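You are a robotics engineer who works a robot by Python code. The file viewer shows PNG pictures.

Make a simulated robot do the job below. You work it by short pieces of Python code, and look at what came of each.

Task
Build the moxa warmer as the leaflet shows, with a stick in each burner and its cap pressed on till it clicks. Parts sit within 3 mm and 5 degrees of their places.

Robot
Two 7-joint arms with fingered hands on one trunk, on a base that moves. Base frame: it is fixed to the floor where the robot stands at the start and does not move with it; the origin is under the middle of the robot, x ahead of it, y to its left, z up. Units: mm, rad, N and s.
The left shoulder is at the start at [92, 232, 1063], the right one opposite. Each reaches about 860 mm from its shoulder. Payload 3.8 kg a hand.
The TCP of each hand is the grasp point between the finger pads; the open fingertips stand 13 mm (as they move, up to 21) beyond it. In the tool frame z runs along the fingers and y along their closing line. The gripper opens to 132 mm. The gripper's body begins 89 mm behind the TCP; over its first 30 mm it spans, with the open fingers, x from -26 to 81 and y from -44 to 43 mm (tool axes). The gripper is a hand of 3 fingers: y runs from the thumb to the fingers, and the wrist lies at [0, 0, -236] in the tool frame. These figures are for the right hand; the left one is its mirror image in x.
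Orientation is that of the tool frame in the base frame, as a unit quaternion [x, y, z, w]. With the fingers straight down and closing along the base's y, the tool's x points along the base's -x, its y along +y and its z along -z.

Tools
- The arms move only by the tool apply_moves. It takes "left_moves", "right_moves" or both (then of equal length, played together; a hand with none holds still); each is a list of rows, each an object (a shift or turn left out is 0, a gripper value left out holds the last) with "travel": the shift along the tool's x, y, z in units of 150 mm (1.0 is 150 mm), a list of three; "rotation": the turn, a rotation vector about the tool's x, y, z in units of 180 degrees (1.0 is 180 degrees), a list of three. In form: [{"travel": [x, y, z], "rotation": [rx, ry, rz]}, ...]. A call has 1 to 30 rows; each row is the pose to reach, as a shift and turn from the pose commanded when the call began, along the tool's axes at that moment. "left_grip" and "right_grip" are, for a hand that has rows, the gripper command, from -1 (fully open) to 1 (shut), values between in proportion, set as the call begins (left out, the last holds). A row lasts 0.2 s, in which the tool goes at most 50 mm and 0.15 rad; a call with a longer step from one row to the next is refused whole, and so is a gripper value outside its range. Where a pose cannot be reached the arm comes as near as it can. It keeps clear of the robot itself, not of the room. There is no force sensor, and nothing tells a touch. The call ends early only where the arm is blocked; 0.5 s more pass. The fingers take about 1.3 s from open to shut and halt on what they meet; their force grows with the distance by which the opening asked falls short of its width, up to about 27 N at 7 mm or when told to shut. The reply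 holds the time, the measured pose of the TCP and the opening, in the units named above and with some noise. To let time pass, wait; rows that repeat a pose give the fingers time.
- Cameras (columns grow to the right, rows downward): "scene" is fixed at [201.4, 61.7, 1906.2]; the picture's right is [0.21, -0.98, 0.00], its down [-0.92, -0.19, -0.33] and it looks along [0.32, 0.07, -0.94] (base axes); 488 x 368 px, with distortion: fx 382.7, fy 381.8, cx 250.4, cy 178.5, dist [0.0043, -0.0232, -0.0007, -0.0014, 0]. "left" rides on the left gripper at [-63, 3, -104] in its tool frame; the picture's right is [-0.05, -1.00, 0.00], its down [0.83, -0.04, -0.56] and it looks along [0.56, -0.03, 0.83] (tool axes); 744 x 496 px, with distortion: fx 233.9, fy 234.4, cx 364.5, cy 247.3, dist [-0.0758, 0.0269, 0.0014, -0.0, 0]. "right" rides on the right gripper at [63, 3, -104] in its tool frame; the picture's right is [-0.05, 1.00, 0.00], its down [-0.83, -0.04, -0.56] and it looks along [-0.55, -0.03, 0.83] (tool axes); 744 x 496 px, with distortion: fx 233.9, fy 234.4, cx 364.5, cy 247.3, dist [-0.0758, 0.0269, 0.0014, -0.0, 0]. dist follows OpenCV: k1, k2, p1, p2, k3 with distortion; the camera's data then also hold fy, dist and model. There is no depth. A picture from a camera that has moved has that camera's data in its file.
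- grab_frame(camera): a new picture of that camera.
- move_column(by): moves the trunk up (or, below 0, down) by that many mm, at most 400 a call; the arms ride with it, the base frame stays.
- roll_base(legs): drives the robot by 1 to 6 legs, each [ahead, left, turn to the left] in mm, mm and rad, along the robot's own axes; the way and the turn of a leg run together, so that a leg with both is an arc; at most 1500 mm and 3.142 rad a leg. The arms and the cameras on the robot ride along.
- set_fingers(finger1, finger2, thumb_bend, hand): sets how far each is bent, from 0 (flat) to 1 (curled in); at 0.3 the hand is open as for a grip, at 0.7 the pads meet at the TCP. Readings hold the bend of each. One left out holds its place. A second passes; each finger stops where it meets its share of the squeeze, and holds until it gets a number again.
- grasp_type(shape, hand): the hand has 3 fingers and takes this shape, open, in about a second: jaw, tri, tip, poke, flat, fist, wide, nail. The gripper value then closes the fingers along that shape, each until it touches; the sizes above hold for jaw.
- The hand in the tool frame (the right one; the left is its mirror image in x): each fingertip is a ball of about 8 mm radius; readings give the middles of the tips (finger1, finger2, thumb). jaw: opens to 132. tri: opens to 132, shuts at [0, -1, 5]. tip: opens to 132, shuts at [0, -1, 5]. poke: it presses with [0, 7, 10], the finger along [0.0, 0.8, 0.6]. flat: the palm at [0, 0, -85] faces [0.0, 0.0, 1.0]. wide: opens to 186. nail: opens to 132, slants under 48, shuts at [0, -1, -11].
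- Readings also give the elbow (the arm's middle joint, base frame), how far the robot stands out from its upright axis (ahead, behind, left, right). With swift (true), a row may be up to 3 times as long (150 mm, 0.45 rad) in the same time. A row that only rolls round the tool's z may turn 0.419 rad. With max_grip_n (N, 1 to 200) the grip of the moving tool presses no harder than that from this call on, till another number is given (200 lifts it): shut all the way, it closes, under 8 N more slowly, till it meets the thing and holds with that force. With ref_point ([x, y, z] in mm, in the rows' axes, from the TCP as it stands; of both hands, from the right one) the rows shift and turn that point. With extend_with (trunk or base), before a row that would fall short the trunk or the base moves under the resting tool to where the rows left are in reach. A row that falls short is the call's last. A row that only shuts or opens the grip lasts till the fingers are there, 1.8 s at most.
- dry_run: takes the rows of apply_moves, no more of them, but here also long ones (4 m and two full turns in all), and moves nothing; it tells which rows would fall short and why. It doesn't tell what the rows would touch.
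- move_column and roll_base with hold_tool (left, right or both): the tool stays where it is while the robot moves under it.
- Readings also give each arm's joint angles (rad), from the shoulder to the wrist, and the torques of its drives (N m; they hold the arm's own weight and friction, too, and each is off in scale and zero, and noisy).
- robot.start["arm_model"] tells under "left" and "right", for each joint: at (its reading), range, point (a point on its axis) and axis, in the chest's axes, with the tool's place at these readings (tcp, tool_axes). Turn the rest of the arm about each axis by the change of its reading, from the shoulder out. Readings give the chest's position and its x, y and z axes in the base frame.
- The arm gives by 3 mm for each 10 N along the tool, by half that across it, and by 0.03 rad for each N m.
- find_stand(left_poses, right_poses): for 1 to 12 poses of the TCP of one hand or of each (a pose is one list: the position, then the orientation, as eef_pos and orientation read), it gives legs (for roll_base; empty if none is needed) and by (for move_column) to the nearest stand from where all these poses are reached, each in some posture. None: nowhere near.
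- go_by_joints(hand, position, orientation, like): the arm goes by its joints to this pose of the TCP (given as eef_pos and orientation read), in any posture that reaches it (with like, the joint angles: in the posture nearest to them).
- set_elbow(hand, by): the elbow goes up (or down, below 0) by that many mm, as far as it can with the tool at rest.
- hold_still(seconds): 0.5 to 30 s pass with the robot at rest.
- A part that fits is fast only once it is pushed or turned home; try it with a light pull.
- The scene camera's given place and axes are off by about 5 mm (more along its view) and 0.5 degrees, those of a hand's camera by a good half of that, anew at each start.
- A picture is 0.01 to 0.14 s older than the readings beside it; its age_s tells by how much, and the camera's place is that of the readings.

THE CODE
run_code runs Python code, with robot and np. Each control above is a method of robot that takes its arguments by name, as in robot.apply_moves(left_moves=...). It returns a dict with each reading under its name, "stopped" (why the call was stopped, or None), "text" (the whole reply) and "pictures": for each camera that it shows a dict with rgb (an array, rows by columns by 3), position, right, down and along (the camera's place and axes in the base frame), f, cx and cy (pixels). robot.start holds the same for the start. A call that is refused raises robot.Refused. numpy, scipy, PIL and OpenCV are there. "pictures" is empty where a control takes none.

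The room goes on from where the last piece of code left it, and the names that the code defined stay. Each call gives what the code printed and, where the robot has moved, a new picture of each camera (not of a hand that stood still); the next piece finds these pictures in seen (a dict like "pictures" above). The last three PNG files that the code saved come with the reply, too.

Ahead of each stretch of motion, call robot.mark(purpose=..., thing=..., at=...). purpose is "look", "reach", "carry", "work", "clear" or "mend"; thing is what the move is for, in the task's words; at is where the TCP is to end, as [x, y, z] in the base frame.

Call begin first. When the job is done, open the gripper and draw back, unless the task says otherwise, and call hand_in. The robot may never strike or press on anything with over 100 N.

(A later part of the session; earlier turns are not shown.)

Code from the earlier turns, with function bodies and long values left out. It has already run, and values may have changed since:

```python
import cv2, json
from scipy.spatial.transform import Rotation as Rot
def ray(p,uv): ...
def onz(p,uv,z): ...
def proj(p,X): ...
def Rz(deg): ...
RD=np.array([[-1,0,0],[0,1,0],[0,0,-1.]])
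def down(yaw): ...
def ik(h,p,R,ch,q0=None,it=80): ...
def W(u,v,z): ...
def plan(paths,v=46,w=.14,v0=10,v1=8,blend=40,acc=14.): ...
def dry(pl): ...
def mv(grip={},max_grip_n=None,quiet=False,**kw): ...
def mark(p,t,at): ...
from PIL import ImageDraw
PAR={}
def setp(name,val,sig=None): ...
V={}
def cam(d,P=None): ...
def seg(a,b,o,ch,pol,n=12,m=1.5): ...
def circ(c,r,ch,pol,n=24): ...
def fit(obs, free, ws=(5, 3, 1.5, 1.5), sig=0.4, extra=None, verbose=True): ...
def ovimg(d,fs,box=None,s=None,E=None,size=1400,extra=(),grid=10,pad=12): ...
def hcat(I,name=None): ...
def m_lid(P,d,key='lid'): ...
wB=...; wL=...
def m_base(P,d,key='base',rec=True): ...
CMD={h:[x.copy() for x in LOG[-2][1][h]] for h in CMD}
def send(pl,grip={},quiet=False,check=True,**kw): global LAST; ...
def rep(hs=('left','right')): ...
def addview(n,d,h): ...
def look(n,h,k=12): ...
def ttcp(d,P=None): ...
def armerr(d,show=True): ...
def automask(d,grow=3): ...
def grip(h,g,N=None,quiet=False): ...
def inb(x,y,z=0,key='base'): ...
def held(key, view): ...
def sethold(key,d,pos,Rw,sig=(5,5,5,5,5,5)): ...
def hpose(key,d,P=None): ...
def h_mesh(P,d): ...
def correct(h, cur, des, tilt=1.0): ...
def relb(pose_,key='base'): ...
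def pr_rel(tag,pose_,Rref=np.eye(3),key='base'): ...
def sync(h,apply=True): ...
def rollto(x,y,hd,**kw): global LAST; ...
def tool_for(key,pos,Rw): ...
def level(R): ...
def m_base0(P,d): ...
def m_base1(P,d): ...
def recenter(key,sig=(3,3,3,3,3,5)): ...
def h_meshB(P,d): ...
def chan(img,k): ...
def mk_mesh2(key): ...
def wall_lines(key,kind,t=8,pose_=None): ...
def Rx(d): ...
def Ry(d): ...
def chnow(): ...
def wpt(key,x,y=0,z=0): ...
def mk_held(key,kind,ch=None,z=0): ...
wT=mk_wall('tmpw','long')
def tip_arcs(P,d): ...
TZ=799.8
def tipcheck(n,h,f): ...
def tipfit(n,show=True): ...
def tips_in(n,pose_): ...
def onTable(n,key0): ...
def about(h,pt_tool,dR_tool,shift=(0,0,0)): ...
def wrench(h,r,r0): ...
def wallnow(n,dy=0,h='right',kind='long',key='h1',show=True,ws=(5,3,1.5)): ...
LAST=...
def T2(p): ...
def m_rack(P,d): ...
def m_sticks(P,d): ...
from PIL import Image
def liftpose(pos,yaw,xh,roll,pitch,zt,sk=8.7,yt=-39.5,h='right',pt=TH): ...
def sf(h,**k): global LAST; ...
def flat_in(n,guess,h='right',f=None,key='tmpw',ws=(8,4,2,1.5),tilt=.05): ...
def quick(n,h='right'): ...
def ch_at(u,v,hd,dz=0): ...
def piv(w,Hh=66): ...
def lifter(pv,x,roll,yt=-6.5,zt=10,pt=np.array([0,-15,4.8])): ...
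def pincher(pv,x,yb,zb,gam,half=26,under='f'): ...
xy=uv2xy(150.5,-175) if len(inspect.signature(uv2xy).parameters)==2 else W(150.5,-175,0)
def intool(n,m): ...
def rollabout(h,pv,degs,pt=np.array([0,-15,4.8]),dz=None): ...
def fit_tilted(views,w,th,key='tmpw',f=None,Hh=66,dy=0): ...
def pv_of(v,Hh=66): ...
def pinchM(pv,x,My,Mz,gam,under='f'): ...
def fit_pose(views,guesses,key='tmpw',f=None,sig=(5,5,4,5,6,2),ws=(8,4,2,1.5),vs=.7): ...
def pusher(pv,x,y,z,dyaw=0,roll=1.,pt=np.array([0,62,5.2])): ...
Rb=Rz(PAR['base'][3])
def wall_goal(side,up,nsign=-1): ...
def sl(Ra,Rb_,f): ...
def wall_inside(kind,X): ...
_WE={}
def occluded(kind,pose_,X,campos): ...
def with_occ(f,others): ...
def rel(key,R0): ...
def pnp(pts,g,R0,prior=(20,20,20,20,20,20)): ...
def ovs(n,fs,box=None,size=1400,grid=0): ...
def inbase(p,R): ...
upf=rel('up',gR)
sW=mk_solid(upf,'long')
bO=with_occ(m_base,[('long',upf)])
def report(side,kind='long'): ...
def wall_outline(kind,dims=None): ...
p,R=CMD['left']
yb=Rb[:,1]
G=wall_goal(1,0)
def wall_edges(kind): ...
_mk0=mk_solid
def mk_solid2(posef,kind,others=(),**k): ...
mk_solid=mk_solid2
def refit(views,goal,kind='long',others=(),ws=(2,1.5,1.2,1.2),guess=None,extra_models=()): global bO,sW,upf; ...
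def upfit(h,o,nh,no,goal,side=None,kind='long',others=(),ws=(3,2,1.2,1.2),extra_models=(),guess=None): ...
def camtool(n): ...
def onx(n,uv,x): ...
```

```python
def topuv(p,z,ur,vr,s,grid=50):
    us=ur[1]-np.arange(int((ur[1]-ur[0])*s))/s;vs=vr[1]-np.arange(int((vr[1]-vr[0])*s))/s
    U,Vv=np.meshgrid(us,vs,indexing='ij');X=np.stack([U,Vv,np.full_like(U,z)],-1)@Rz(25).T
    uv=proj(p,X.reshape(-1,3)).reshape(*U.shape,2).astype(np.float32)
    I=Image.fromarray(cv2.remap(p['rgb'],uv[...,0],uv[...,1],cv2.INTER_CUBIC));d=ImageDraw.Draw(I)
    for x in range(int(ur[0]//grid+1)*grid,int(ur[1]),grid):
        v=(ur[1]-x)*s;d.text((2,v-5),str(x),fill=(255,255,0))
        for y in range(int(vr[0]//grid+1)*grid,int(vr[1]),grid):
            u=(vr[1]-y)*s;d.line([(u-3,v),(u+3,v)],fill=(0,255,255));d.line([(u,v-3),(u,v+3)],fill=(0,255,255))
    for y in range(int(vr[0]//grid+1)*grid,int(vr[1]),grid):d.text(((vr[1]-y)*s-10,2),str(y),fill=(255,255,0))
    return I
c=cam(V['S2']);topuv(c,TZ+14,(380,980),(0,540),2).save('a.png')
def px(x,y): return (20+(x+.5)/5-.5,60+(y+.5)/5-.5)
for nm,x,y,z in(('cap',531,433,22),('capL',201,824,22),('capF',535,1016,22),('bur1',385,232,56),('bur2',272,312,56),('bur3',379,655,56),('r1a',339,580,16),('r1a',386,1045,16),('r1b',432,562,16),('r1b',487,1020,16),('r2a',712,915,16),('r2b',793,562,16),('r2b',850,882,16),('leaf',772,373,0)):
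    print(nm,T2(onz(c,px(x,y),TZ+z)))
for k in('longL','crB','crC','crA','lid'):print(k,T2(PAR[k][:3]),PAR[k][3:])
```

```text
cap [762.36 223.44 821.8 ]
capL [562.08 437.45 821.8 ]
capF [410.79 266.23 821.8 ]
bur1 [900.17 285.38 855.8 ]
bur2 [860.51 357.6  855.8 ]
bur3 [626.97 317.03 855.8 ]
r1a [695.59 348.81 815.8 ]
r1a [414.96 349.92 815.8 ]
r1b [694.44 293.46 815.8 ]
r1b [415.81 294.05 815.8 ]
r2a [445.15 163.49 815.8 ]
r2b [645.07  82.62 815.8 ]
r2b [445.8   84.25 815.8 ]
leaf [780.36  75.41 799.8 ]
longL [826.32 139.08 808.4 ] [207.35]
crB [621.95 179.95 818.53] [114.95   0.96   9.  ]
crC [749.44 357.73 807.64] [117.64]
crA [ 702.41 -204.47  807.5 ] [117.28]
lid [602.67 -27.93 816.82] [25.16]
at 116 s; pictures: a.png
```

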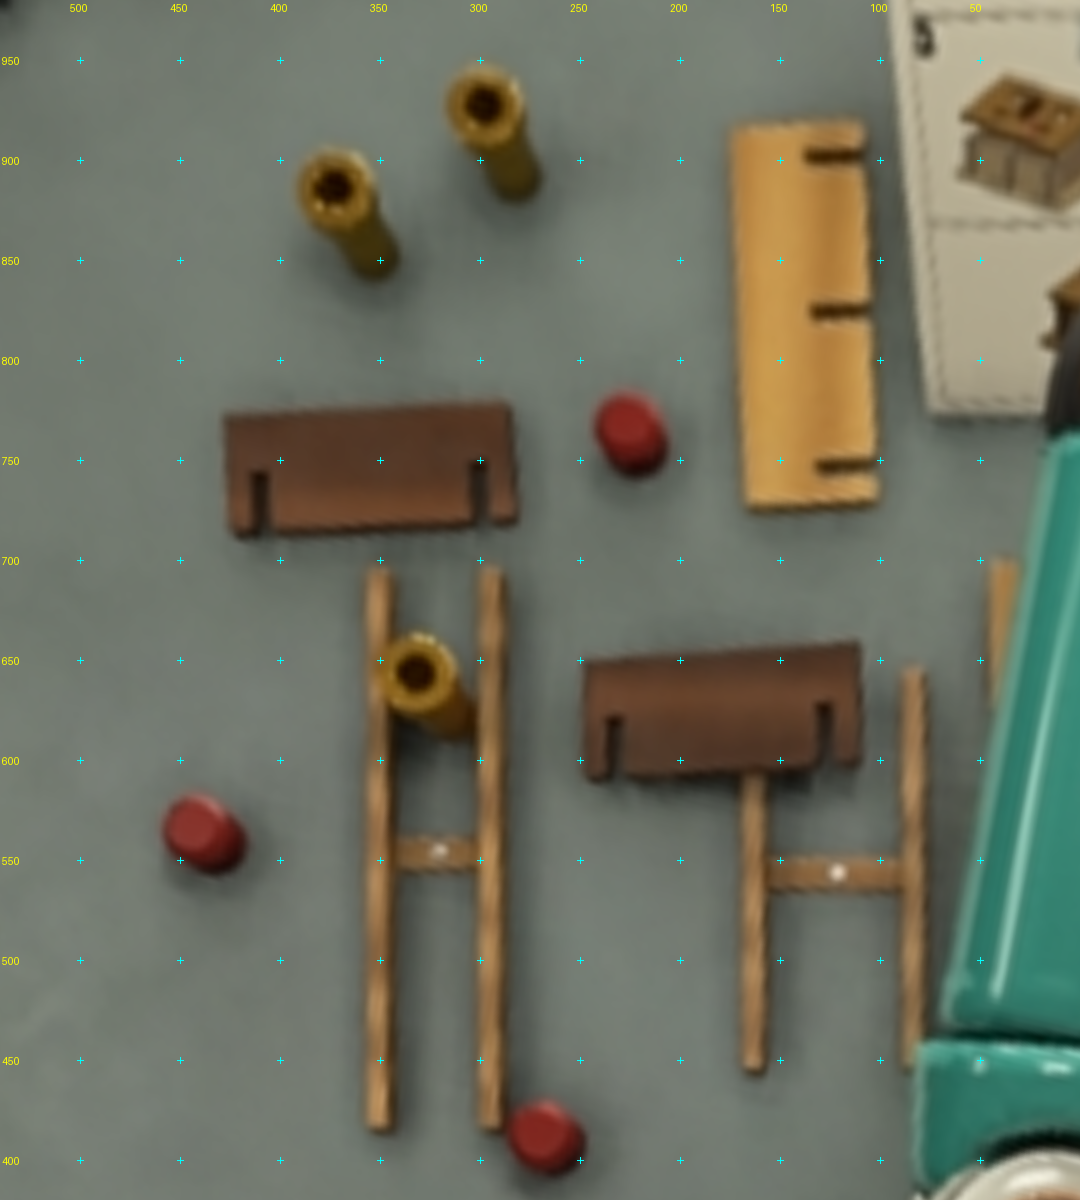

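```python
FY=[-3,8,26,62,74];FH=np.array([[14,-8,33,-41],[24.1,-9.2,37.4,-42.6],[40.2,-13.1,48.3,-46.6],[66.6,-17.7,59.9,-52.7],[73,-18,63,-54]])
TY=[-75,-61,-27.6,-18,-8.5,-3];THB=np.array([[-70,-18,-68,-52],[-61,-18,-65,-50],[-36.5,-15.6,-52,-46],[-28.5,-14,-46,-42],[-21,-13.5,-42,-40],[-17,-14,-40,-40]])
def hand_spheres(h,pose_,yf,yt,arm=True):
    s=1 if h=='right' else -1;S=[]
    def cap(a,b,r0,r1,n=4):
        for f in np.linspace(0,1,n):S.append(np.r_[np.array(a)*(1-f)+np.array(b)*f,r0*(1-f)+r1*f])
    q=[np.interp(yf,FY,FH[:,k]) for k in range(4)]
    for x in(12,-12):
        cap((x,yf,5),(x,q[0],q[1]),8,10);cap((x,q[0],q[1]),(x,q[2],q[3]),10,12);cap((x,q[2],q[3]),(x,25,-92),12,13,5)
    q=[np.interp(yt,TY,THB[:,k]) for k in range(4)]
    cap((0,yt,4),(0,q[0],q[1]),9,11);cap((0,q[0],q[1]),(0,q[2],q[3]),11,13.5);cap((0,q[2],q[3]),(0,-25,-92),13.5,14,5)
    cap((0,-16,-112),(0,16,-112),28,28,3);cap((0,0,-135),(0,0,-160),34,34,2);cap((0,0,-180),(0,0,-236),40,50,3)
    cap((-37*s,1,-110),(-37*s,1,-130),11,11,3);S.append(np.r_[70*s,3,-113,17]);S.append(np.r_[48*s,3,-122,12])
    S=np.array(S);S[:,:3]=S[:,:3]@pose_[1].T+pose_[0];return S
def sclear(A,B):
    D=np.linalg.norm(A[:,None,:3]-B[None,:,:3],axis=2)-A[:,None,3]-B[None,:,3];i,j=np.unravel_index(D.argmin(),D.shape);return round(D.min(),1),int(i),int(j)
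ENV={}
def ebox(u,v,yaw,a,b,h,z0=0):return('b',u,v,yaw,a/2,b/2,h,z0)
def ecyl(u,v,r,h):return('c',u,v,r,h)
ENV.update(r1a=ebox(555,349,0,282,13,16),r1b=ebox(555,294,0,282,13,16),r2a=ebox(545,163,0,202,13,16),r2b=ebox(545,83,0,202,13,16),block=ebox(615.5,-458,0,44,182,28),
  base=ebox(459.6,-336.7,4,150,210,12),knobs=ebox(459.6,-336.7,4,12,90,26),farw=ebox(514.5,-332.9,4,8,190,72),lid=ebox(602.7,-28,0,190,144,17),handle=ebox(602.7,-28,0,12,56,42),
  crA=ebox(702.4,-204.5,2.3,60,144,8),crC=ebox(749.4,357.7,2.6,60,144,8),crB=ebox(622,180,0,60,144,28),
  bur0=ecyl(618,-167,18,56),bur1=ecyl(900,285,18,56),bur2=ecyl(860,357,18,56),bur3=ecyl(627,317,18,56),cap0=ecyl(450,19,17,22),cap1=ecyl(762,223,17,22),cap2=ecyl(562,437,17,22),cap3=ecyl(411,266,17,22),
  **{'st%d'%i:ecyl(616,v,8,72) for i,v in enumerate((-383,-432,-481,-529))})
def envd(S,skip=()):
    X=S[:,:3]@Rz(25);X=X-[0,0,TZ];out={'table':X[:,2]-S[:,3]}
    for k,e in ENV.items():
        if k in skip:continue
        if e[0]=='b':
            Y=(X-[e[1],e[2],(e[6]+e[7])/2])@Rz(e[3]);q=np.abs(Y)-[e[4],e[5],(e[6]-e[7])/2]
        else: q=np.c_[np.hypot(X[:,0]-e[1],X[:,1]-e[2])-e[3],X[:,2]-e[4]]
        out[k]=np.linalg.norm(q.clip(0),axis=1)+np.minimum(q.max(1),0)-S[:,3]
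    n=np.array([-np.sin(np.radians(59)),0,np.cos(np.radians(59))]);q=np.c_[(X-[779,0,0])@n,np.abs(X[:,1]+133)-211,X[:,2]-260]
    out['leaflet']=np.linalg.norm(q.clip(0),axis=1)+np.minimum(q.max(1),0)-S[:,3]
    return {k:v.min() for k,v in out.items() if k not in skip}
def near(S,skip=('table',),lim=20):
    return {k:round(float(v),1) for k,v in sorted(envd(S,skip).items(),key=lambda t:t[1]) if v<lim}
wL0=PAR['longL'].copy();pv0=piv(wL0);wLf=np.r_[W(762,140,0)[:2],807.66,205.];pvf=piv(wLf)
def pinT(pv,x,yb,zb,gam,yt=-14):
    R=pv[1]@Rx(gam-90)@Rz(180)@RD;return pv[0]+pv[1]@np.array([x,yb,zb])-R@np.array([0,yt,4.]),R
L0=lifter(pv0,54,-1,yt=-3,zt=10.5);L1=lifter(pvf,54,-2.5,yt=-4);L2=lifter(pvf,54,20,yt=-4,zt=11)
print('L0',near(hand_spheres('left',L0,62,-26)))
for f in(.25,.5,.75):print(f,near(hand_spheres('left',(L0[0]*(1-f)+L1[0]*f,L0[1]),62,-17)))
print('L2',near(hand_spheres('left',L2,62,-14)))
for L,P in((L1,pinT(pvf,0,80,12,45)),(lifter(pvf,54,10,yt=-4),pinT(pvf,0,75,12,45)),(L2,pinT(pvf,0,55,12,45))):
    A=hand_spheres('left',L,62,-15);B=hand_spheres('right',P,33,-14);print(sclear(A,B),near(B,()))
def ikbest(h,P,ch,seeds=None):
    best=None
    for q0 in seeds or [LAST[h+'_joint angles']]+[[2.1,.8,-1.2,1.3,s*1.4,-s*1.5,j] for s in((1,) if h=='right' else(-1,)) for j in(-2,0,2)]:
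        q,e,m,el=ik(h,*P,ch,q0)
        if best is None or (e>.5,-m)<(best[1]>.5,-best[2]):best=(q,e,m,el)
    return best
gN=wall_goal(-1,0)[0]+[0,0,12]
for st in[(150,60,0),(150,110,0),(150,160,0),(150,110,-10),(150,160,-15),(120,110,-10)]:
    ch=ch_at(*st);print('stand',st)
    for nm,h,P in(('L0','left',L0),('L2','left',L2),('P','right',pinT(pvf,0,55,12,45)),('ins-','right',(gN,down(29-90))),('ins+','right',(gN,down(29+90)))):
        q,e,m,el=ikbest(h,P,ch);print('  ',nm,q,round(e,1),round(m,2),T2(el).round())
```

```text
L0 {'cap1': 6.0, 'leaflet': 6.8}
0.25 {'cap1': 10.5, 'leaflet': 14.9}
0.5 {'cap1': 14.9}
0.75 {}
L2 {}
(np.float64(7.1), 10, 6) {'table': 3.0, 'leaflet': 12.0}
(np.float64(7.2), 7, 6) {'table': 3.0, 'leaflet': 12.1}
(np.float64(6.2), 7, 7) {'table': 3.0, 'leaflet': 12.5}
stand (150, 60, 0)
   L0 [ 2.36  0.78 -1.84  1.23 -1.14  1.33  2.45] 0.0 0.55 [ 556.  352. 1113.]
   L2 [ 2.32  1.15 -1.8   1.67 -1.03  1.02  2.4 ] 0.0 0.6 [ 513.  460. 1116.]
   P [ 1.76  0.71 -0.92  1.29  1.79 -1.14 -0.75] 0.0 0.87 [ 556. -254.  948.]
   ins- [ 2.14  2.5  -1.5   2.51  1.87 -1.52  0.44] 28.6 0.0 [ 128. -463. 1094.]
   ins+ [ 2.31  2.5  -1.61  2.51  1.84 -1.61 -2.67] 27.7 0.0 [ 131. -470. 1067.]
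stand (150, 110, 0)
   L0 [ 2.4   0.65 -1.89  1.13 -1.07  1.32  2.47] 0.0 0.53 [ 561.  356. 1115.]
   L2 [ 2.42  1.01 -1.91  1.63 -0.96  0.94  2.45] 0.0 0.55 [ 529.  466. 1135.]
   P [ 1.71  0.81 -0.88  1.35  1.83 -1.18 -0.8 ] 0.0 0.83 [ 543. -241.  946.]
   ins- [ 2.14  2.57 -1.56  2.43  1.83 -1.54  0.24] 0.7 0.0 [ 109. -406. 1089.]
   ins+ [ 2.28  2.57 -1.63  2.43  1.8  -1.62 -2.88] 1.9 0.0 [ 112. -412. 1066.]
stand (150, 160, 0)
   L0 [ 2.4   0.5  -1.9   0.98 -1.02  1.34  2.47] 0.0 0.53 [ 561.  359. 1108.]
   L2 [ 2.48  0.86 -1.97  1.56 -0.88  0.88  2.47] 0.0 0.49 [ 541.  470. 1147.]
   P [ 1.65  0.91 -0.82  1.38  1.87 -1.22 -0.87] 0.0 0.78 [ 528. -222.  943.]
   ins- [ 2.07  2.57 -1.57  2.27  1.83 -1.5   0.05] 14.0 0.0 [ 109. -353. 1101.]
   ins+ [ 2.41  2.57 -1.73  2.27  1.72 -1.72 -3.  ] 14.5 0.0 [ 118. -367. 1043.]
stand (150, 110, -10)
   L0 [ 2.45  0.93 -2.01  1.4  -1.08  1.24  2.58] 0.0 0.42 [ 588.  372. 1140.]
   L2 [ 2.44  1.29 -1.97  1.82 -1.05  0.92  2.55] 0.0 0.46 [ 549.  480. 1138.]
   P [ 1.83  0.51 -0.9   1.07  1.81 -1.25 -0.93] 0.0 0.76 [ 516. -207.  950.]
   ins- [ 1.64  2.27 -1.11  2.36  1.94 -1.33  0.3 ] 0.0 0.15 [ 119. -419. 1148.]
   ins+ [ 2.44  2.24 -1.77  2.37  1.78 -1.59 -2.77] 0.0 0.14 [ 120. -443. 1075.]
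stand (150, 160, -15)
   L0 [ 2.5   0.93 -2.09  1.42 -1.03  1.19  2.64] 0.0 0.36 [ 605.  381. 1151.]
   L2 [ 2.53  1.28 -2.08  1.86 -1.05  0.84  2.65] 0.0 0.36 [ 575.  490. 1153.]
   P [ 1.86  0.46 -0.88  0.94  1.83 -1.33 -1.06] 0.0 0.68 [ 494. -169.  954.]
   ins- [ 1.38  2.17 -0.89  2.18  1.96 -1.32  0.14] 0.0 0.34 [ 110. -376. 1150.]
   ins+ [ 2.52  2.12 -1.89  2.19  1.76 -1.57 -2.92] 0.0 0.08 [ 107. -398. 1082.]
stand (120, 110, -10)
   L0 [ 2.37  0.89 -1.91  1.23 -1.11  1.31  2.5 ] 0.0 0.5 [ 567.  361. 1118.]
   L2 [ 2.37  1.25 -1.89  1.69 -1.03  0.98  2.47] 0.0 0.53 [ 530.  471. 1125.]
   P [ 1.89  0.42 -0.87  0.82  1.81 -1.31 -1.07] 0.0 0.7 [ 494. -172.  961.]
   ins- [ 1.4   2.19 -0.88  2.28  1.96 -1.31  0.31] 0.0 0.24 [ 121. -425. 1153.]
   ins+ [ 2.38  2.13 -1.74  2.29  1.79 -1.54 -2.75] 0.0 0.22 [ 121. -447. 1089.]
at 116 s; pictures: none, as the robot has not moved
```

```python
mark('clear','long wall',CMD['left'][0]+[0,0,60])
sf('left',finger1=.375,finger2=.375,thumb_bend=.59)
dv=W(0,345,0)
Lh=lifter(pv0,54,-1,yt=-3,zt=45);Lh0=(Lh[0]-dv+W(-25,0,65),Lh[1])
Ph=pinT(pvf,0,165,100,45);Ph0=(Ph[0]-dv+W(-15,0,10),Ph[1])
p,R=CMD['left'];pr,Rr=CMD['right']
wl=[(p+[0,0,55],R),(W(620,-260,945),sl(R,Lh0[1],.5)),Lh0];wr=[(pr+W(5,0,55),Rr),(W(640,-470,940),sl(Rr,Ph0[1],.5)),Ph0]
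pl=plan({'left':wl,'right':wr},blend=[30,50]);dry(pl)
for A,B in zip(pl['left'],pl['right']):
    A=hand_spheres('left',A,62,-28);B=hand_spheres('right',B,60,-2);print(sclear(A,B)[0],near(A,lim=25),near(B,lim=25))
for f in np.linspace(0,1,8):
    print(near(hand_spheres('left',(Lh0[0]+f*dv,Lh0[1]),62,-28),lim=40),near(hand_spheres('right',(Ph0[0]+f*dv,Ph0[1]),33,-14),lim=40))
```

```text
sf {'finger1': 0.375, 'finger2': 0.375, 'thumb_bend': 0.59} None [ 24.    8.9  34.3   7.3 -23.1   4.1] [0.59, 0.54, 0.61]
18 rows: left hand would fall short: row 16, 17, 18 (row 16: joint 6, 7 at its end (1 is at the shoulder); short by 20.0 mm and 0.122 rad; another posture of the arm reaches the last pose; with extend_with the robot looks for a place from which the rows are in reach)
left fingertips at the last pose, as now bent (base frame): [[756.0, 119.0, 905.0], [782.0, 121.0, 906.0], [745.0, 166.0, 911.0]]
right fingertips at the last pose, as now bent (base frame): [[786.0, 53.0, 962.0], [808.0, 63.0, 959.0], [817.0, 16.0, 922.0]]
112.0 {'farw': 15.3} {}
121.9 {} {}
123.7 {} {}
119.4 {} {}
113.5 {} {}
110.3 {} {}
109.0 {} {}
103.4 {} {}
87.7 {} {}
72.6 {} {}
58.6 {} {}
46.0 {} {}
34.2 {} {}
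24.9 {} {}
19.8 {} {}
17.6 {} {}
16.2 {} {}
14.9 {} {}
{} {}
{} {}
{} {}
{} {}
{} {}
{} {}
{} {}
{} {}
at 117 s; pictures: scene, left
```

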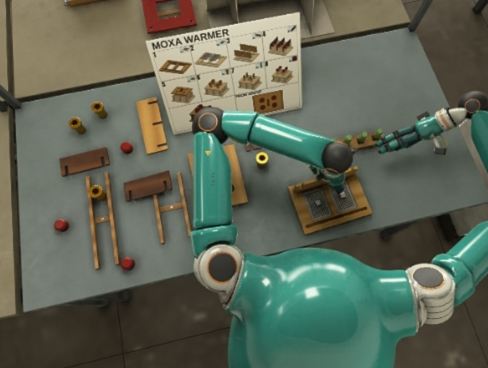

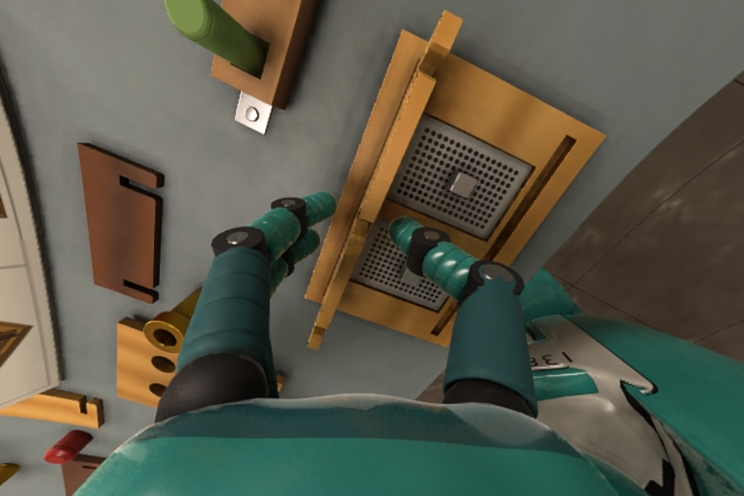

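```python
def yawof(R): return np.degrees(np.arctan2(-R[1,0],-R[0,0]))
y0=yawof(R);y1=180.;print(y0)
Lh0=(Lh0[0]+W(0,15,0),down(y1))
wl=[(p+[0,0,55],R),(W(570,-280,945),down(y0+(y1-y0)*.33)),(W(660,-220,945),down(y0+(y1-y0)*.66)),Lh0]
Ph0=(Ph0[0]+W(0,-15,0),Ph0[1]);wr[-1]=Ph0
pl=plan({'left':wl,'right':wr},w=.26,blend=[30,40,40]);print(len(pl['left']))
print(min(sclear(hand_spheres('left',A,62,-28),hand_spheres('right',B,60,-2))[0] for A,B in zip(pl['left'],pl['right'])))
mark('reach','long wall',Lh[0])
send(pl,swift=True,max_grip_n=9,quiet=True)
sf('right',finger1=.55,finger2=.55,thumb_bend=.67)
xy=W(150.5,165,0);rollto(xy[0],xy[1],5.2)
rep();print(T2(CMD['left'][0]),T2(CMD['right'][0]))
```

```text
-42.59439465387839
19
46.4
19 left hand would fall short: row 15, 16, 17, 18, 19 (row 15: joint 6, 7 at its end (1 is at the shoulder); short by 7.0 mm and 1.379 rad; another posture of the arm reaches the last pose; with extend_with the robot looks for a place from which the rows are in reach)
left fingertips at the last pose, as now bent (base frame): [[737.0, 135.0, 905.0], [761.0, 125.0, 906.0], [749.0, 182.0, 910.0]]
right fingertips at the last pose, as now bent (base frame): [[792.0, 40.0, 962.0], [814.0, 49.0, 959.0], [823.0, 2.0, 922.0]]
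Traceback (most recent call last):
  File "code97", line 9, in <module>
    send(pl,swift=True,max_grip_n=9,quiet=True)
    ~~~~^^^^^^^^^^^^^^^^^^^^^^^^^^^^^^^^^^^^^^^
  File "code21", line 9, in send
    if 'every row is in reach' not in r['text']: print(N,r['text']);raise RuntimeError('dry run failed')
                                                                    ^^^^^^^^^^^^^^^^^^^^^^^^^^^^^^^^^^^^
RuntimeError: dry run failed
at 117 s; pictures: scene
```

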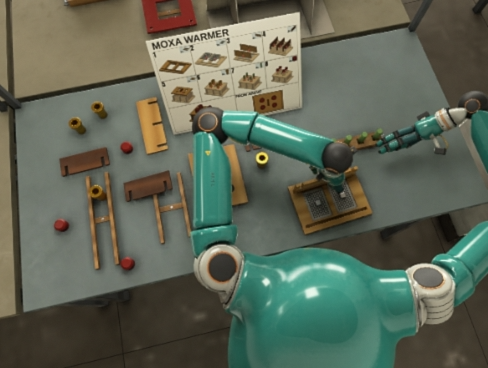

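```python
y1=y0+165;Lh0=(Lh0[0]+W(-15,10,-5),down(y1))
wl=[(p+[0,0,55],R),(W(600,-250,940),down(y0+(y1-y0)*.5)),Lh0]
pl=plan({'left':wl,'right':wr},w=.26,blend=[30,40]);print(len(pl['left']))
print(min(sclear(hand_spheres('left',A,62,-28),hand_spheres('right',B,60,-2))[0] for A,B in zip(pl['left'],pl['right'])))
print(near(hand_spheres('left',Lh0,62,-28),lim=45),near(hand_spheres('left',(Lh0[0]+dv*.5,Lh0[1]),62,-28),lim=45))
mark('reach','long wall',Lh[0])
send(pl,swift=True,max_grip_n=9,quiet=True)
sf('right',finger1=.55,finger2=.55,thumb_bend=.67)
xy=W(150.5,165,0);rollto(xy[0],xy[1],5.2)
rep();print(T2(CMD['left'][0]),T2(CMD['right'][0]))
```

```text
15
84.2
{} {}
sf {'finger1': 0.55, 'finger2': 0.55, 'thumb_bend': 0.67} None [ 37.9   5.9  36.4   7.2 -14.3   3.3] [0.52, 0.52, 0.67]
None [68.6, 210.0, 0.088] [738.0, 286.0, 499.0, 328.0]
sync left [592.68 470.47 909.33] vs CMD [-138.85  308.35   -0.01] [-0.03  0.07 -0.1 ] vs meas [-0.42  0.07 -0.57] res 1.1403736677190182
sync right [683.64 311.27 922.93] vs CMD [-139.15  308.19    0.41] [0.01 0.26 0.21] vs meas [-0.36 -0.33  1.03] res 1.6278916729439175
left pos [593.1 470.4 909.9] dp [ 0.42 -0.07  0.57] drot [-0.02  0.09 -0.05] w 75.1 tips [[-11.7, 61.4, 5.1], [11.8, 61.9, 4.6], [-0.5, -26.5, 4.0]] q [ 2.27  1.26 -1.43  1.66 -1.28  1.64  1.39] tau [14.98, 1.98, 6.41, -1.46, 0.06, 0.06, 0.17]
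right pos [684.  311.6 921.9] dp [ 0.36  0.33 -1.03] drot [ 0.13  0.   -0.11] w 33.5 tips [[12.6, 32.7, 5.6], [-13.0, 32.8, 6.1], [0.7, -14.3, 3.3]] q [ 2.02  0.56 -0.83  0.78  1.96 -1.61 -1.2 ] tau [17.64, 4.98, 4.07, 2.0, 0.74, 0.25, 0.08]
[735.98 175.91 909.33] [751.14  -6.81 922.93]
at 126 s; pictures: scene, right, left
```

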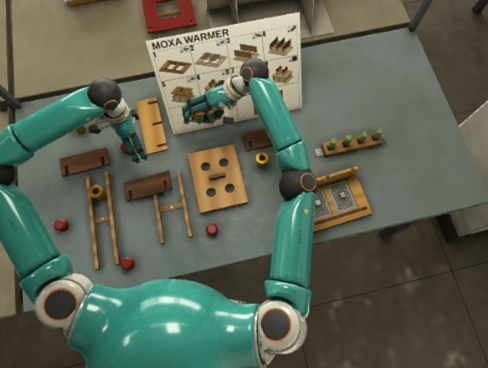

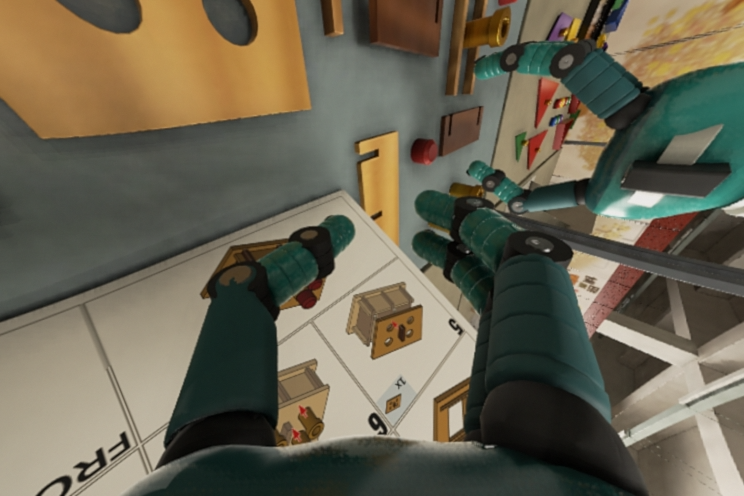

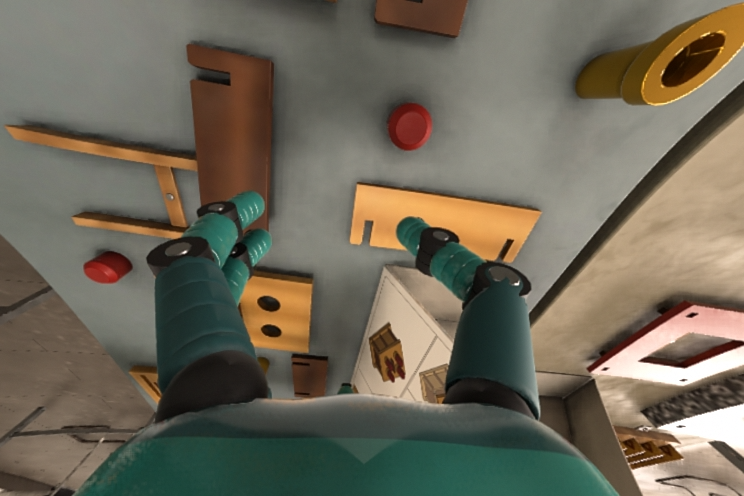

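```python
look('L21','left');look('R56','right')
for n in('L21','R56'):automask(V[n]);setp('v_'+n,np.zeros(6),[.8]*3+[.1]*3)
setp('longL',np.r_[PAR['longL'][:2],807.66,PAR['longL'][3]],[4,4,.05,3]);setp('crB',PAR['crB'],[3,3,2,3,2,2])
setp('cap1',W(762,223,TZ+22),[4,4,4]);setp('capd',[13.5,17],[3,3])
def m_cap1(P,d): return [circ(P['cap1'],P['capd'][0],'c',0)]
recenter('lid',[1,1,.2,.3]) if False else None
fit([('L21',wL),('L21',wB),('R56',m_lid)],['longL','crB','v_L21','v_R56'],ws=(5,3,1.5),verbose=2)
ovimg(V['L21'],[wL,wB,m_cap1],box=(150,0,600,330),grid=20).save('a.png');ovimg(V['R56'],[wL,m_lid,m_cap1],box=(200,0,520,260),grid=20).save('b.png')
print(T2(onz(cam(V['L21']),(385.5,265),TZ)),T2(onz(cam(V['R56']),(341,191),TZ)))
print(T2(PAR['longL'][:3]),T2(PAR['crB'][:3]))
```

```text
L21 cam-tcp [592.85 472.5  908.67] -cmd [ 0.16  2.03 -0.65] [ 0.02 -0.   -0.04]
R56 cam-tcp [683.71 311.31 922.79] -cmd [ 0.07  0.04 -0.14] [0.02 0.12 0.  ]
L21/m_wall n=108/140 med=0.11; L21/m_wall n=91/128 med=0.15; R56/m_lid n=56/192 med=0.14
  longL [690.27 476.76 807.66 207.17] +- [0.84 0.87 0.05 0.15]
  crB [490.48 427.86 820.55 114.59   3.75  10.12] +- [0.97 0.87 1.31 0.34 0.9  0.73]
  v_L21 [-0.21 -0.2   0.41 -0.04  0.02  0.02] +- [0.76 0.76 0.41 0.09 0.09 0.1 ]
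  v_R56 [-0.07  0.23  0.11 -0.02 -0.    0.01] +- [0.31 0.32 0.35 0.08 0.09 0.08]
[780.55  75.58 799.8 ] [780.89  78.54 799.8 ]
[827.09 140.36 807.66] [625.34 180.48 820.55]
at 126 s; pictures: a.png, b.png
```

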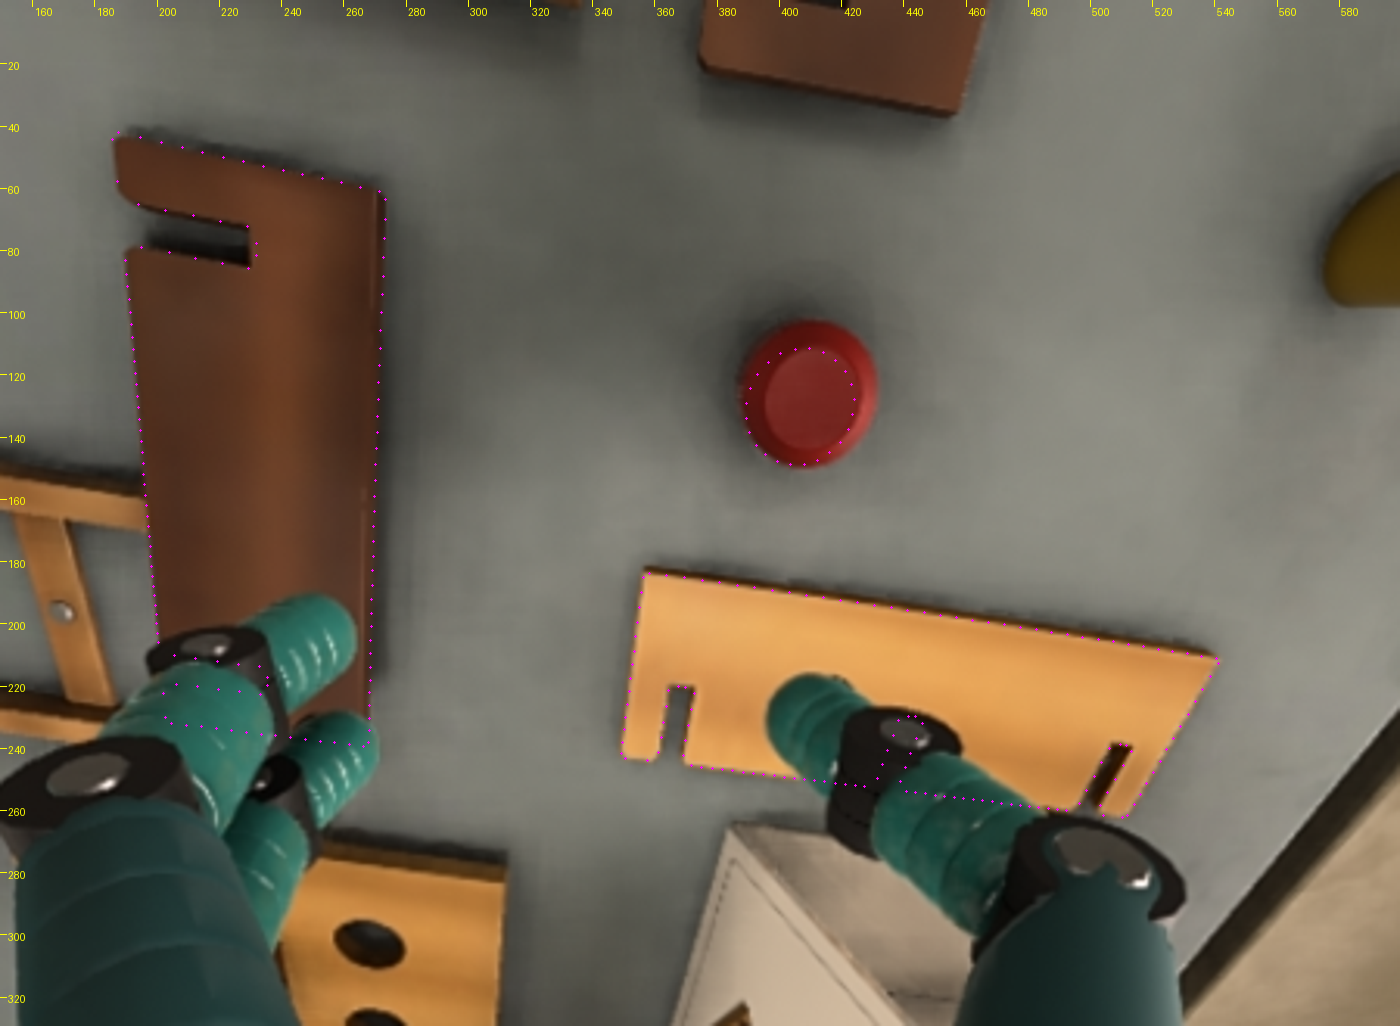

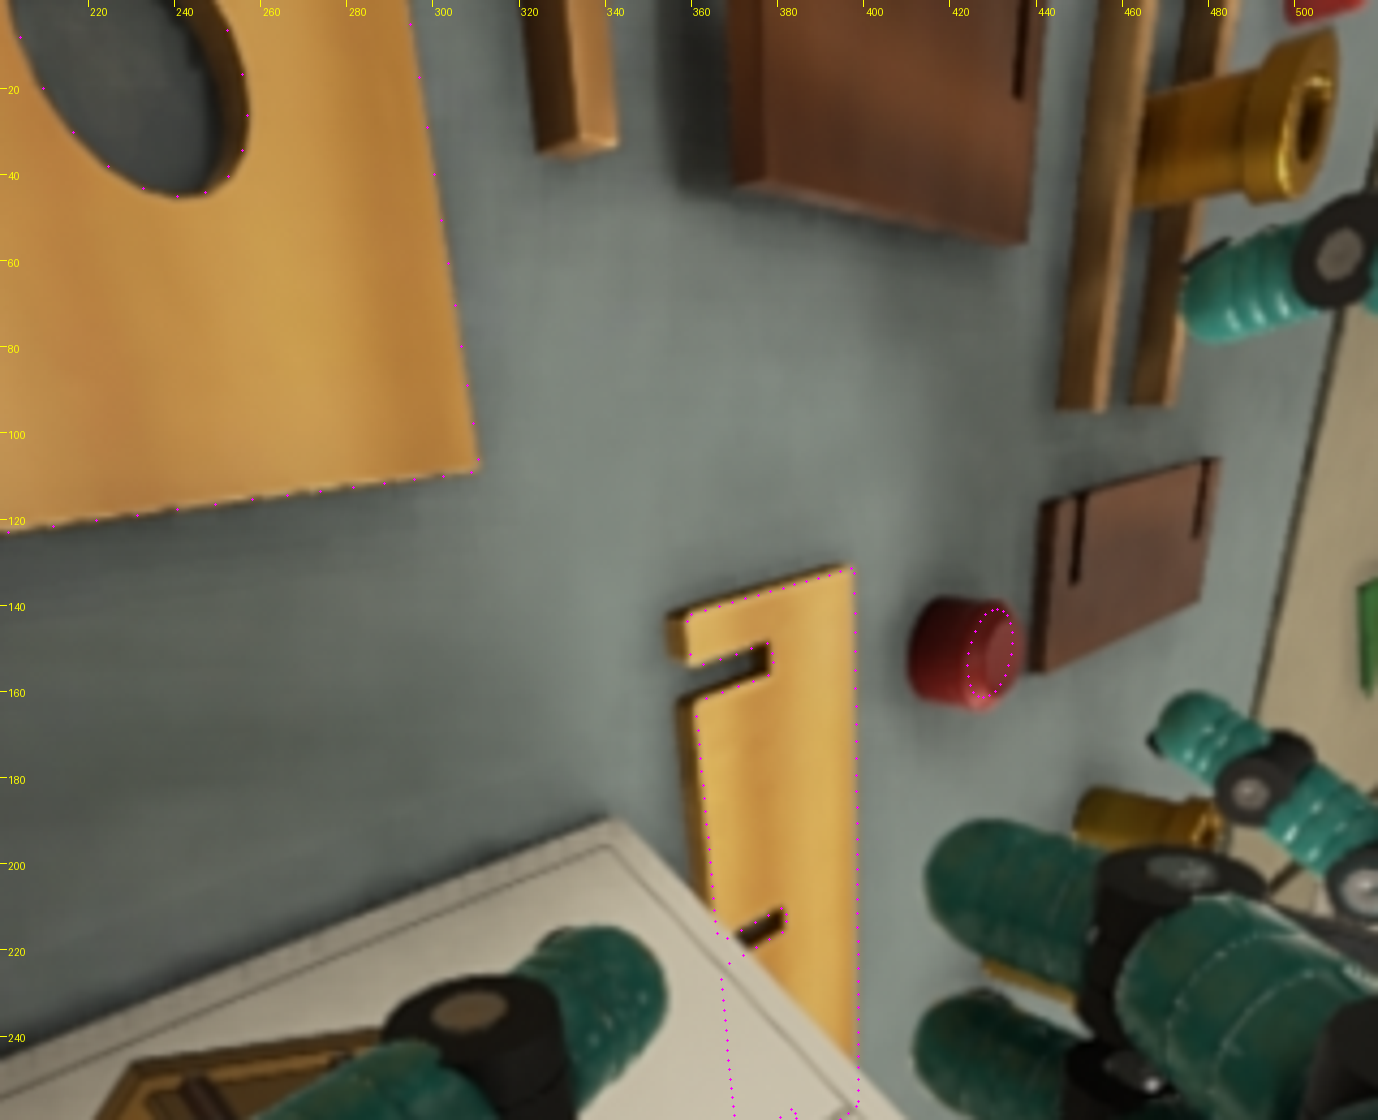

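```python
ENV['cap1']=ecyl(763.5,225,17.5,24)
wL0=np.r_[PAR['longL'],0,0];pv0=piv(wL0)
Lh=lifter(pv0,54,-.7,yt=-2.6,zt=25)
p,R=CMD['left'];mid=(Lh[0]+W(-8,4,40),Lh[1])
pl=plan({'left':[mid,Lh]},w=.26,v1=5,blend=20)
for A in pl['left']:
    A=hand_spheres('left',A,62,-27);print(sclear(A,hand_spheres('right',CMD['right'],33,-14))[0],near(A))
mark('reach','long wall',Lh[0]-[0,0,15])
send(pl,swift=True,quiet=True)
d=flat_in('L22',wL0,h='left',ws=(5,3,1.5))
ovimg(d,[wT],box=(100,0,644,420),grid=0).save('a.png')
```

```text
113.0 {}
109.5 {}
91.6 {}
76.1 {}
67.4 {}
64.9 {}
66.4 {}
73.5 {'cap1': 15.8, 'leaflet': 16.7}
79.1 {'leaflet': 11.5, 'cap1': 11.6}
L22 cam-tcp [632.17 471.92 828.47] -cmd [-0.68  1.54 -0.95] [ 0.18  0.11 -0.19]
L22/m_wall n=140/140 med=0.12
  tmpw [690.44 476.03 807.66 207.17  -0.     0.02] +- [1.   1.02 0.05 0.12 0.05 0.05]
  v_L22 [-0.01  0.03  0.79  0.05 -0.   -0.  ] +- [0.98 0.98 0.29 0.08 0.1  0.1 ]
L22 true [632.09 471.9  829.2 ] err [-0.76  1.52 -0.21] [ 0.15  0.15 -0.19]
[[ 65.71  38.31  15.51]
 [ 42.21  38.89  15.97]
 [ 54.21 -49.53  17.98]]
at 128 s; pictures: scene, left, a.png
```

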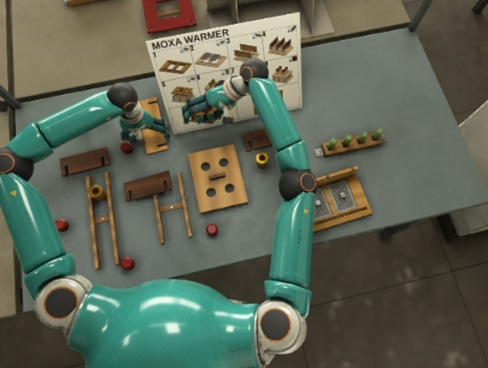

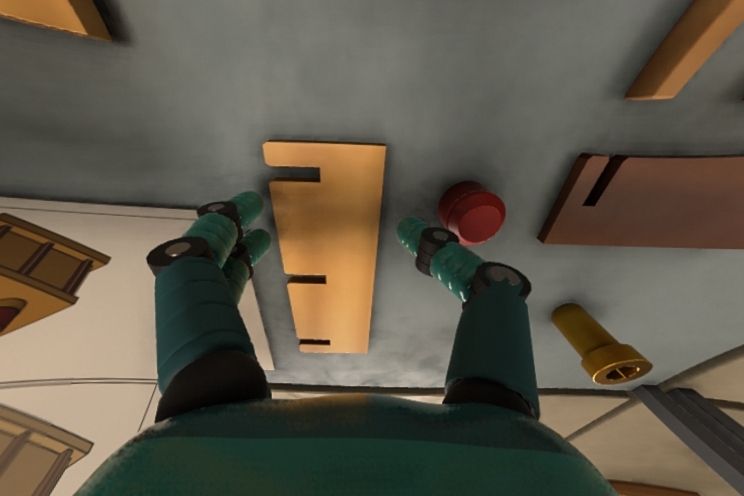

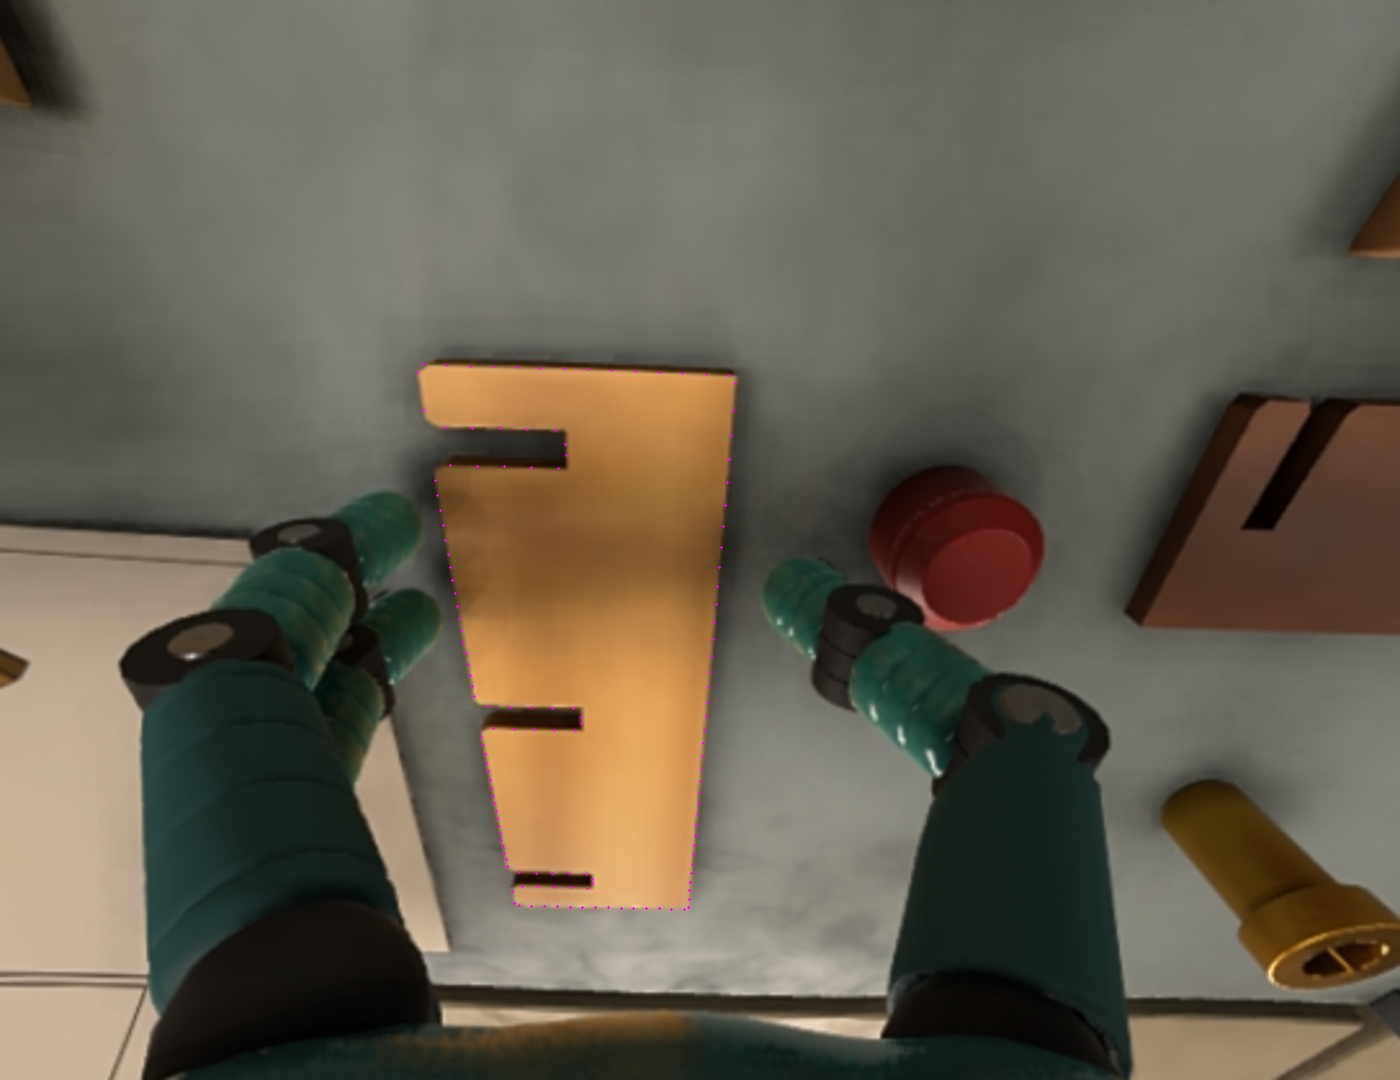

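```python
wL0=PAR['tmpw'].copy();pv0=piv(wL0);p,R=CMD['left'];yw=pv0[1][:,1];xw=pv0[1][:,0]
Ga=(p+3.9*yw-[0,0,4],R);Gb=(p+3.9*yw-[0,0,14.5],R)
mv(left=[Ga,Gb],v=10,v1=3,blend=2,quiet=True)
sf('left',thumb_bend=.69)
sh=64*xw-3*yw
G2=(Gb[0]+sh,R)
wLf=wL0.copy();wLf[:3]+=sh+1*yw;pvf=piv(wLf);print(T2(wLf[:3]))
S0=pinT(pvf,0,120,45,45);S1=pinT(pvf,0,86,14,45)
pl=plan({'left':[G2],'right':[S0,S1]},v=30,v1=4,blend=15)
CM=CMD['left'];CMD['left']=list(G2);G3=rollabout('left',pvf,[-1.9],dz=[-.9])[0];CMD['left']=CM
pl['left']+=[G3];pl['right']+=[pl['right'][-1]]
for A,B in zip(pl['left'],pl['right']):
    A=hand_spheres('left',A,62,-17);B=hand_spheres('right',B,33,-14);print(sclear(A,B)[0],near(A),near(B))
mark('carry','long wall',G3[0])
send(pl)
d=flat_in('L23',wLf,h='left',ws=(8,4,2,1.5))
dr=look('R57','right');automask(dr);setp('v_R57',np.zeros(6),[1]*3+[.1]*3);fit([('R57',wT)],['v_R57'],ws=(4,2,1.5),verbose=2);eR,_=armerr(dr)
p,R=ttcp(dr);pv=piv(PAR['tmpw']);print((np.array(dr['tips'])@R.T+p-pv[0])@pv[1])
ovimg(d,[wT],box=(100,0,644,420),grid=0).save('a.png');ovimg(dr,[wT],box=(100,0,744,420),grid=0).save('b.png')
```

```text
sf {'thumb_bend': 0.69} None [ 61.4   5.1  61.9   4.6 -19.8   6.6] [0.37, 0.37, 0.65]
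[762.9  139.21 807.66]
69.6 {'leaflet': 7.8, 'cap1': 12.3} {}
41.7 {'cap1': 14.0, 'leaflet': 14.2} {}
13.0 {} {}
-3.4 {} {}
3.1 {} {'leaflet': 13.0}
7.1 {} {'leaflet': 9.5}
7.4 {} {'leaflet': 9.5}
left pos [576.2 439.8 816.6] dp [-0.19 -0.43  3.09] drot [-0.42 -0.26  0.02] w 66.8 tips [[-11.6, 62.4, 5.6], [11.8, 62.7, 5.7], [-0.2, -19.0, 6.1]] q [ 2.21  1.19 -1.59  1.79 -1.37  1.43  3.  ] tau [12.36, 2.58, 5.21, -0.22, 0.18, 0.08, -0.02]
right pos [654.3 408.5 826.3] dp [ 0.74  0.78 -0.23] drot [ 0.01 -0.03  0.11] w 33.4 tips [[12.6, 32.7, 5.6], [-13.0, 32.8, 6.1], [0.7, -14.3, 3.3]] q [ 1.95  0.31 -0.86  0.65  1.85 -1.44 -1.28] tau [17.62, 4.53, 3.6, 2.81, 0.74, 0.23, 0.11]
L23 cam-tcp [575.21 441.07 815.92] -cmd [-1.18  0.84  2.41] [-0.47 -0.24 -0.14]
L23/m_wall n=58/140 med=0.17
  tmpw [634.44 447.09 807.65 207.65  -0.     0.01] +- [1.02 1.03 0.05 0.16 0.05 0.05]
  v_L23 [-0.07  0.06  0.5  -0.05  0.   -0.  ] +- [0.98 0.98 0.35 0.09 0.1  0.1 ]
L23 true [575.21 441.17 816.48] err [-1.18  0.95  2.97] [-0.45 -0.28 -0.14]
[[ 67.47  39.78   0.97]
 [ 44.08  40.33   0.88]
 [ 55.19 -41.45   3.43]]
R57 cam-tcp [653.38 408.28 826.01] -cmd [-0.18  0.56 -0.52] [ 0.1  -0.04  0.05]
R57/m_wall n=38/140 med=0.18
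  v_R57 [ 0.59  0.81  0.54 -0.03 -0.   -0.02] +- [0.6  0.61 0.51 0.09 0.09 0.09]
R57 true [654.03 409.09 826.56] err [0.47 1.36 0.03] [ 0.11 -0.08  0.03]
[[ 12.7   48.6   45.93]
 [-12.9   48.37  45.7 ]
 [  1.01  83.52  14.31]]
at 131 s; pictures: scene, right, left, a.png, b.png
```

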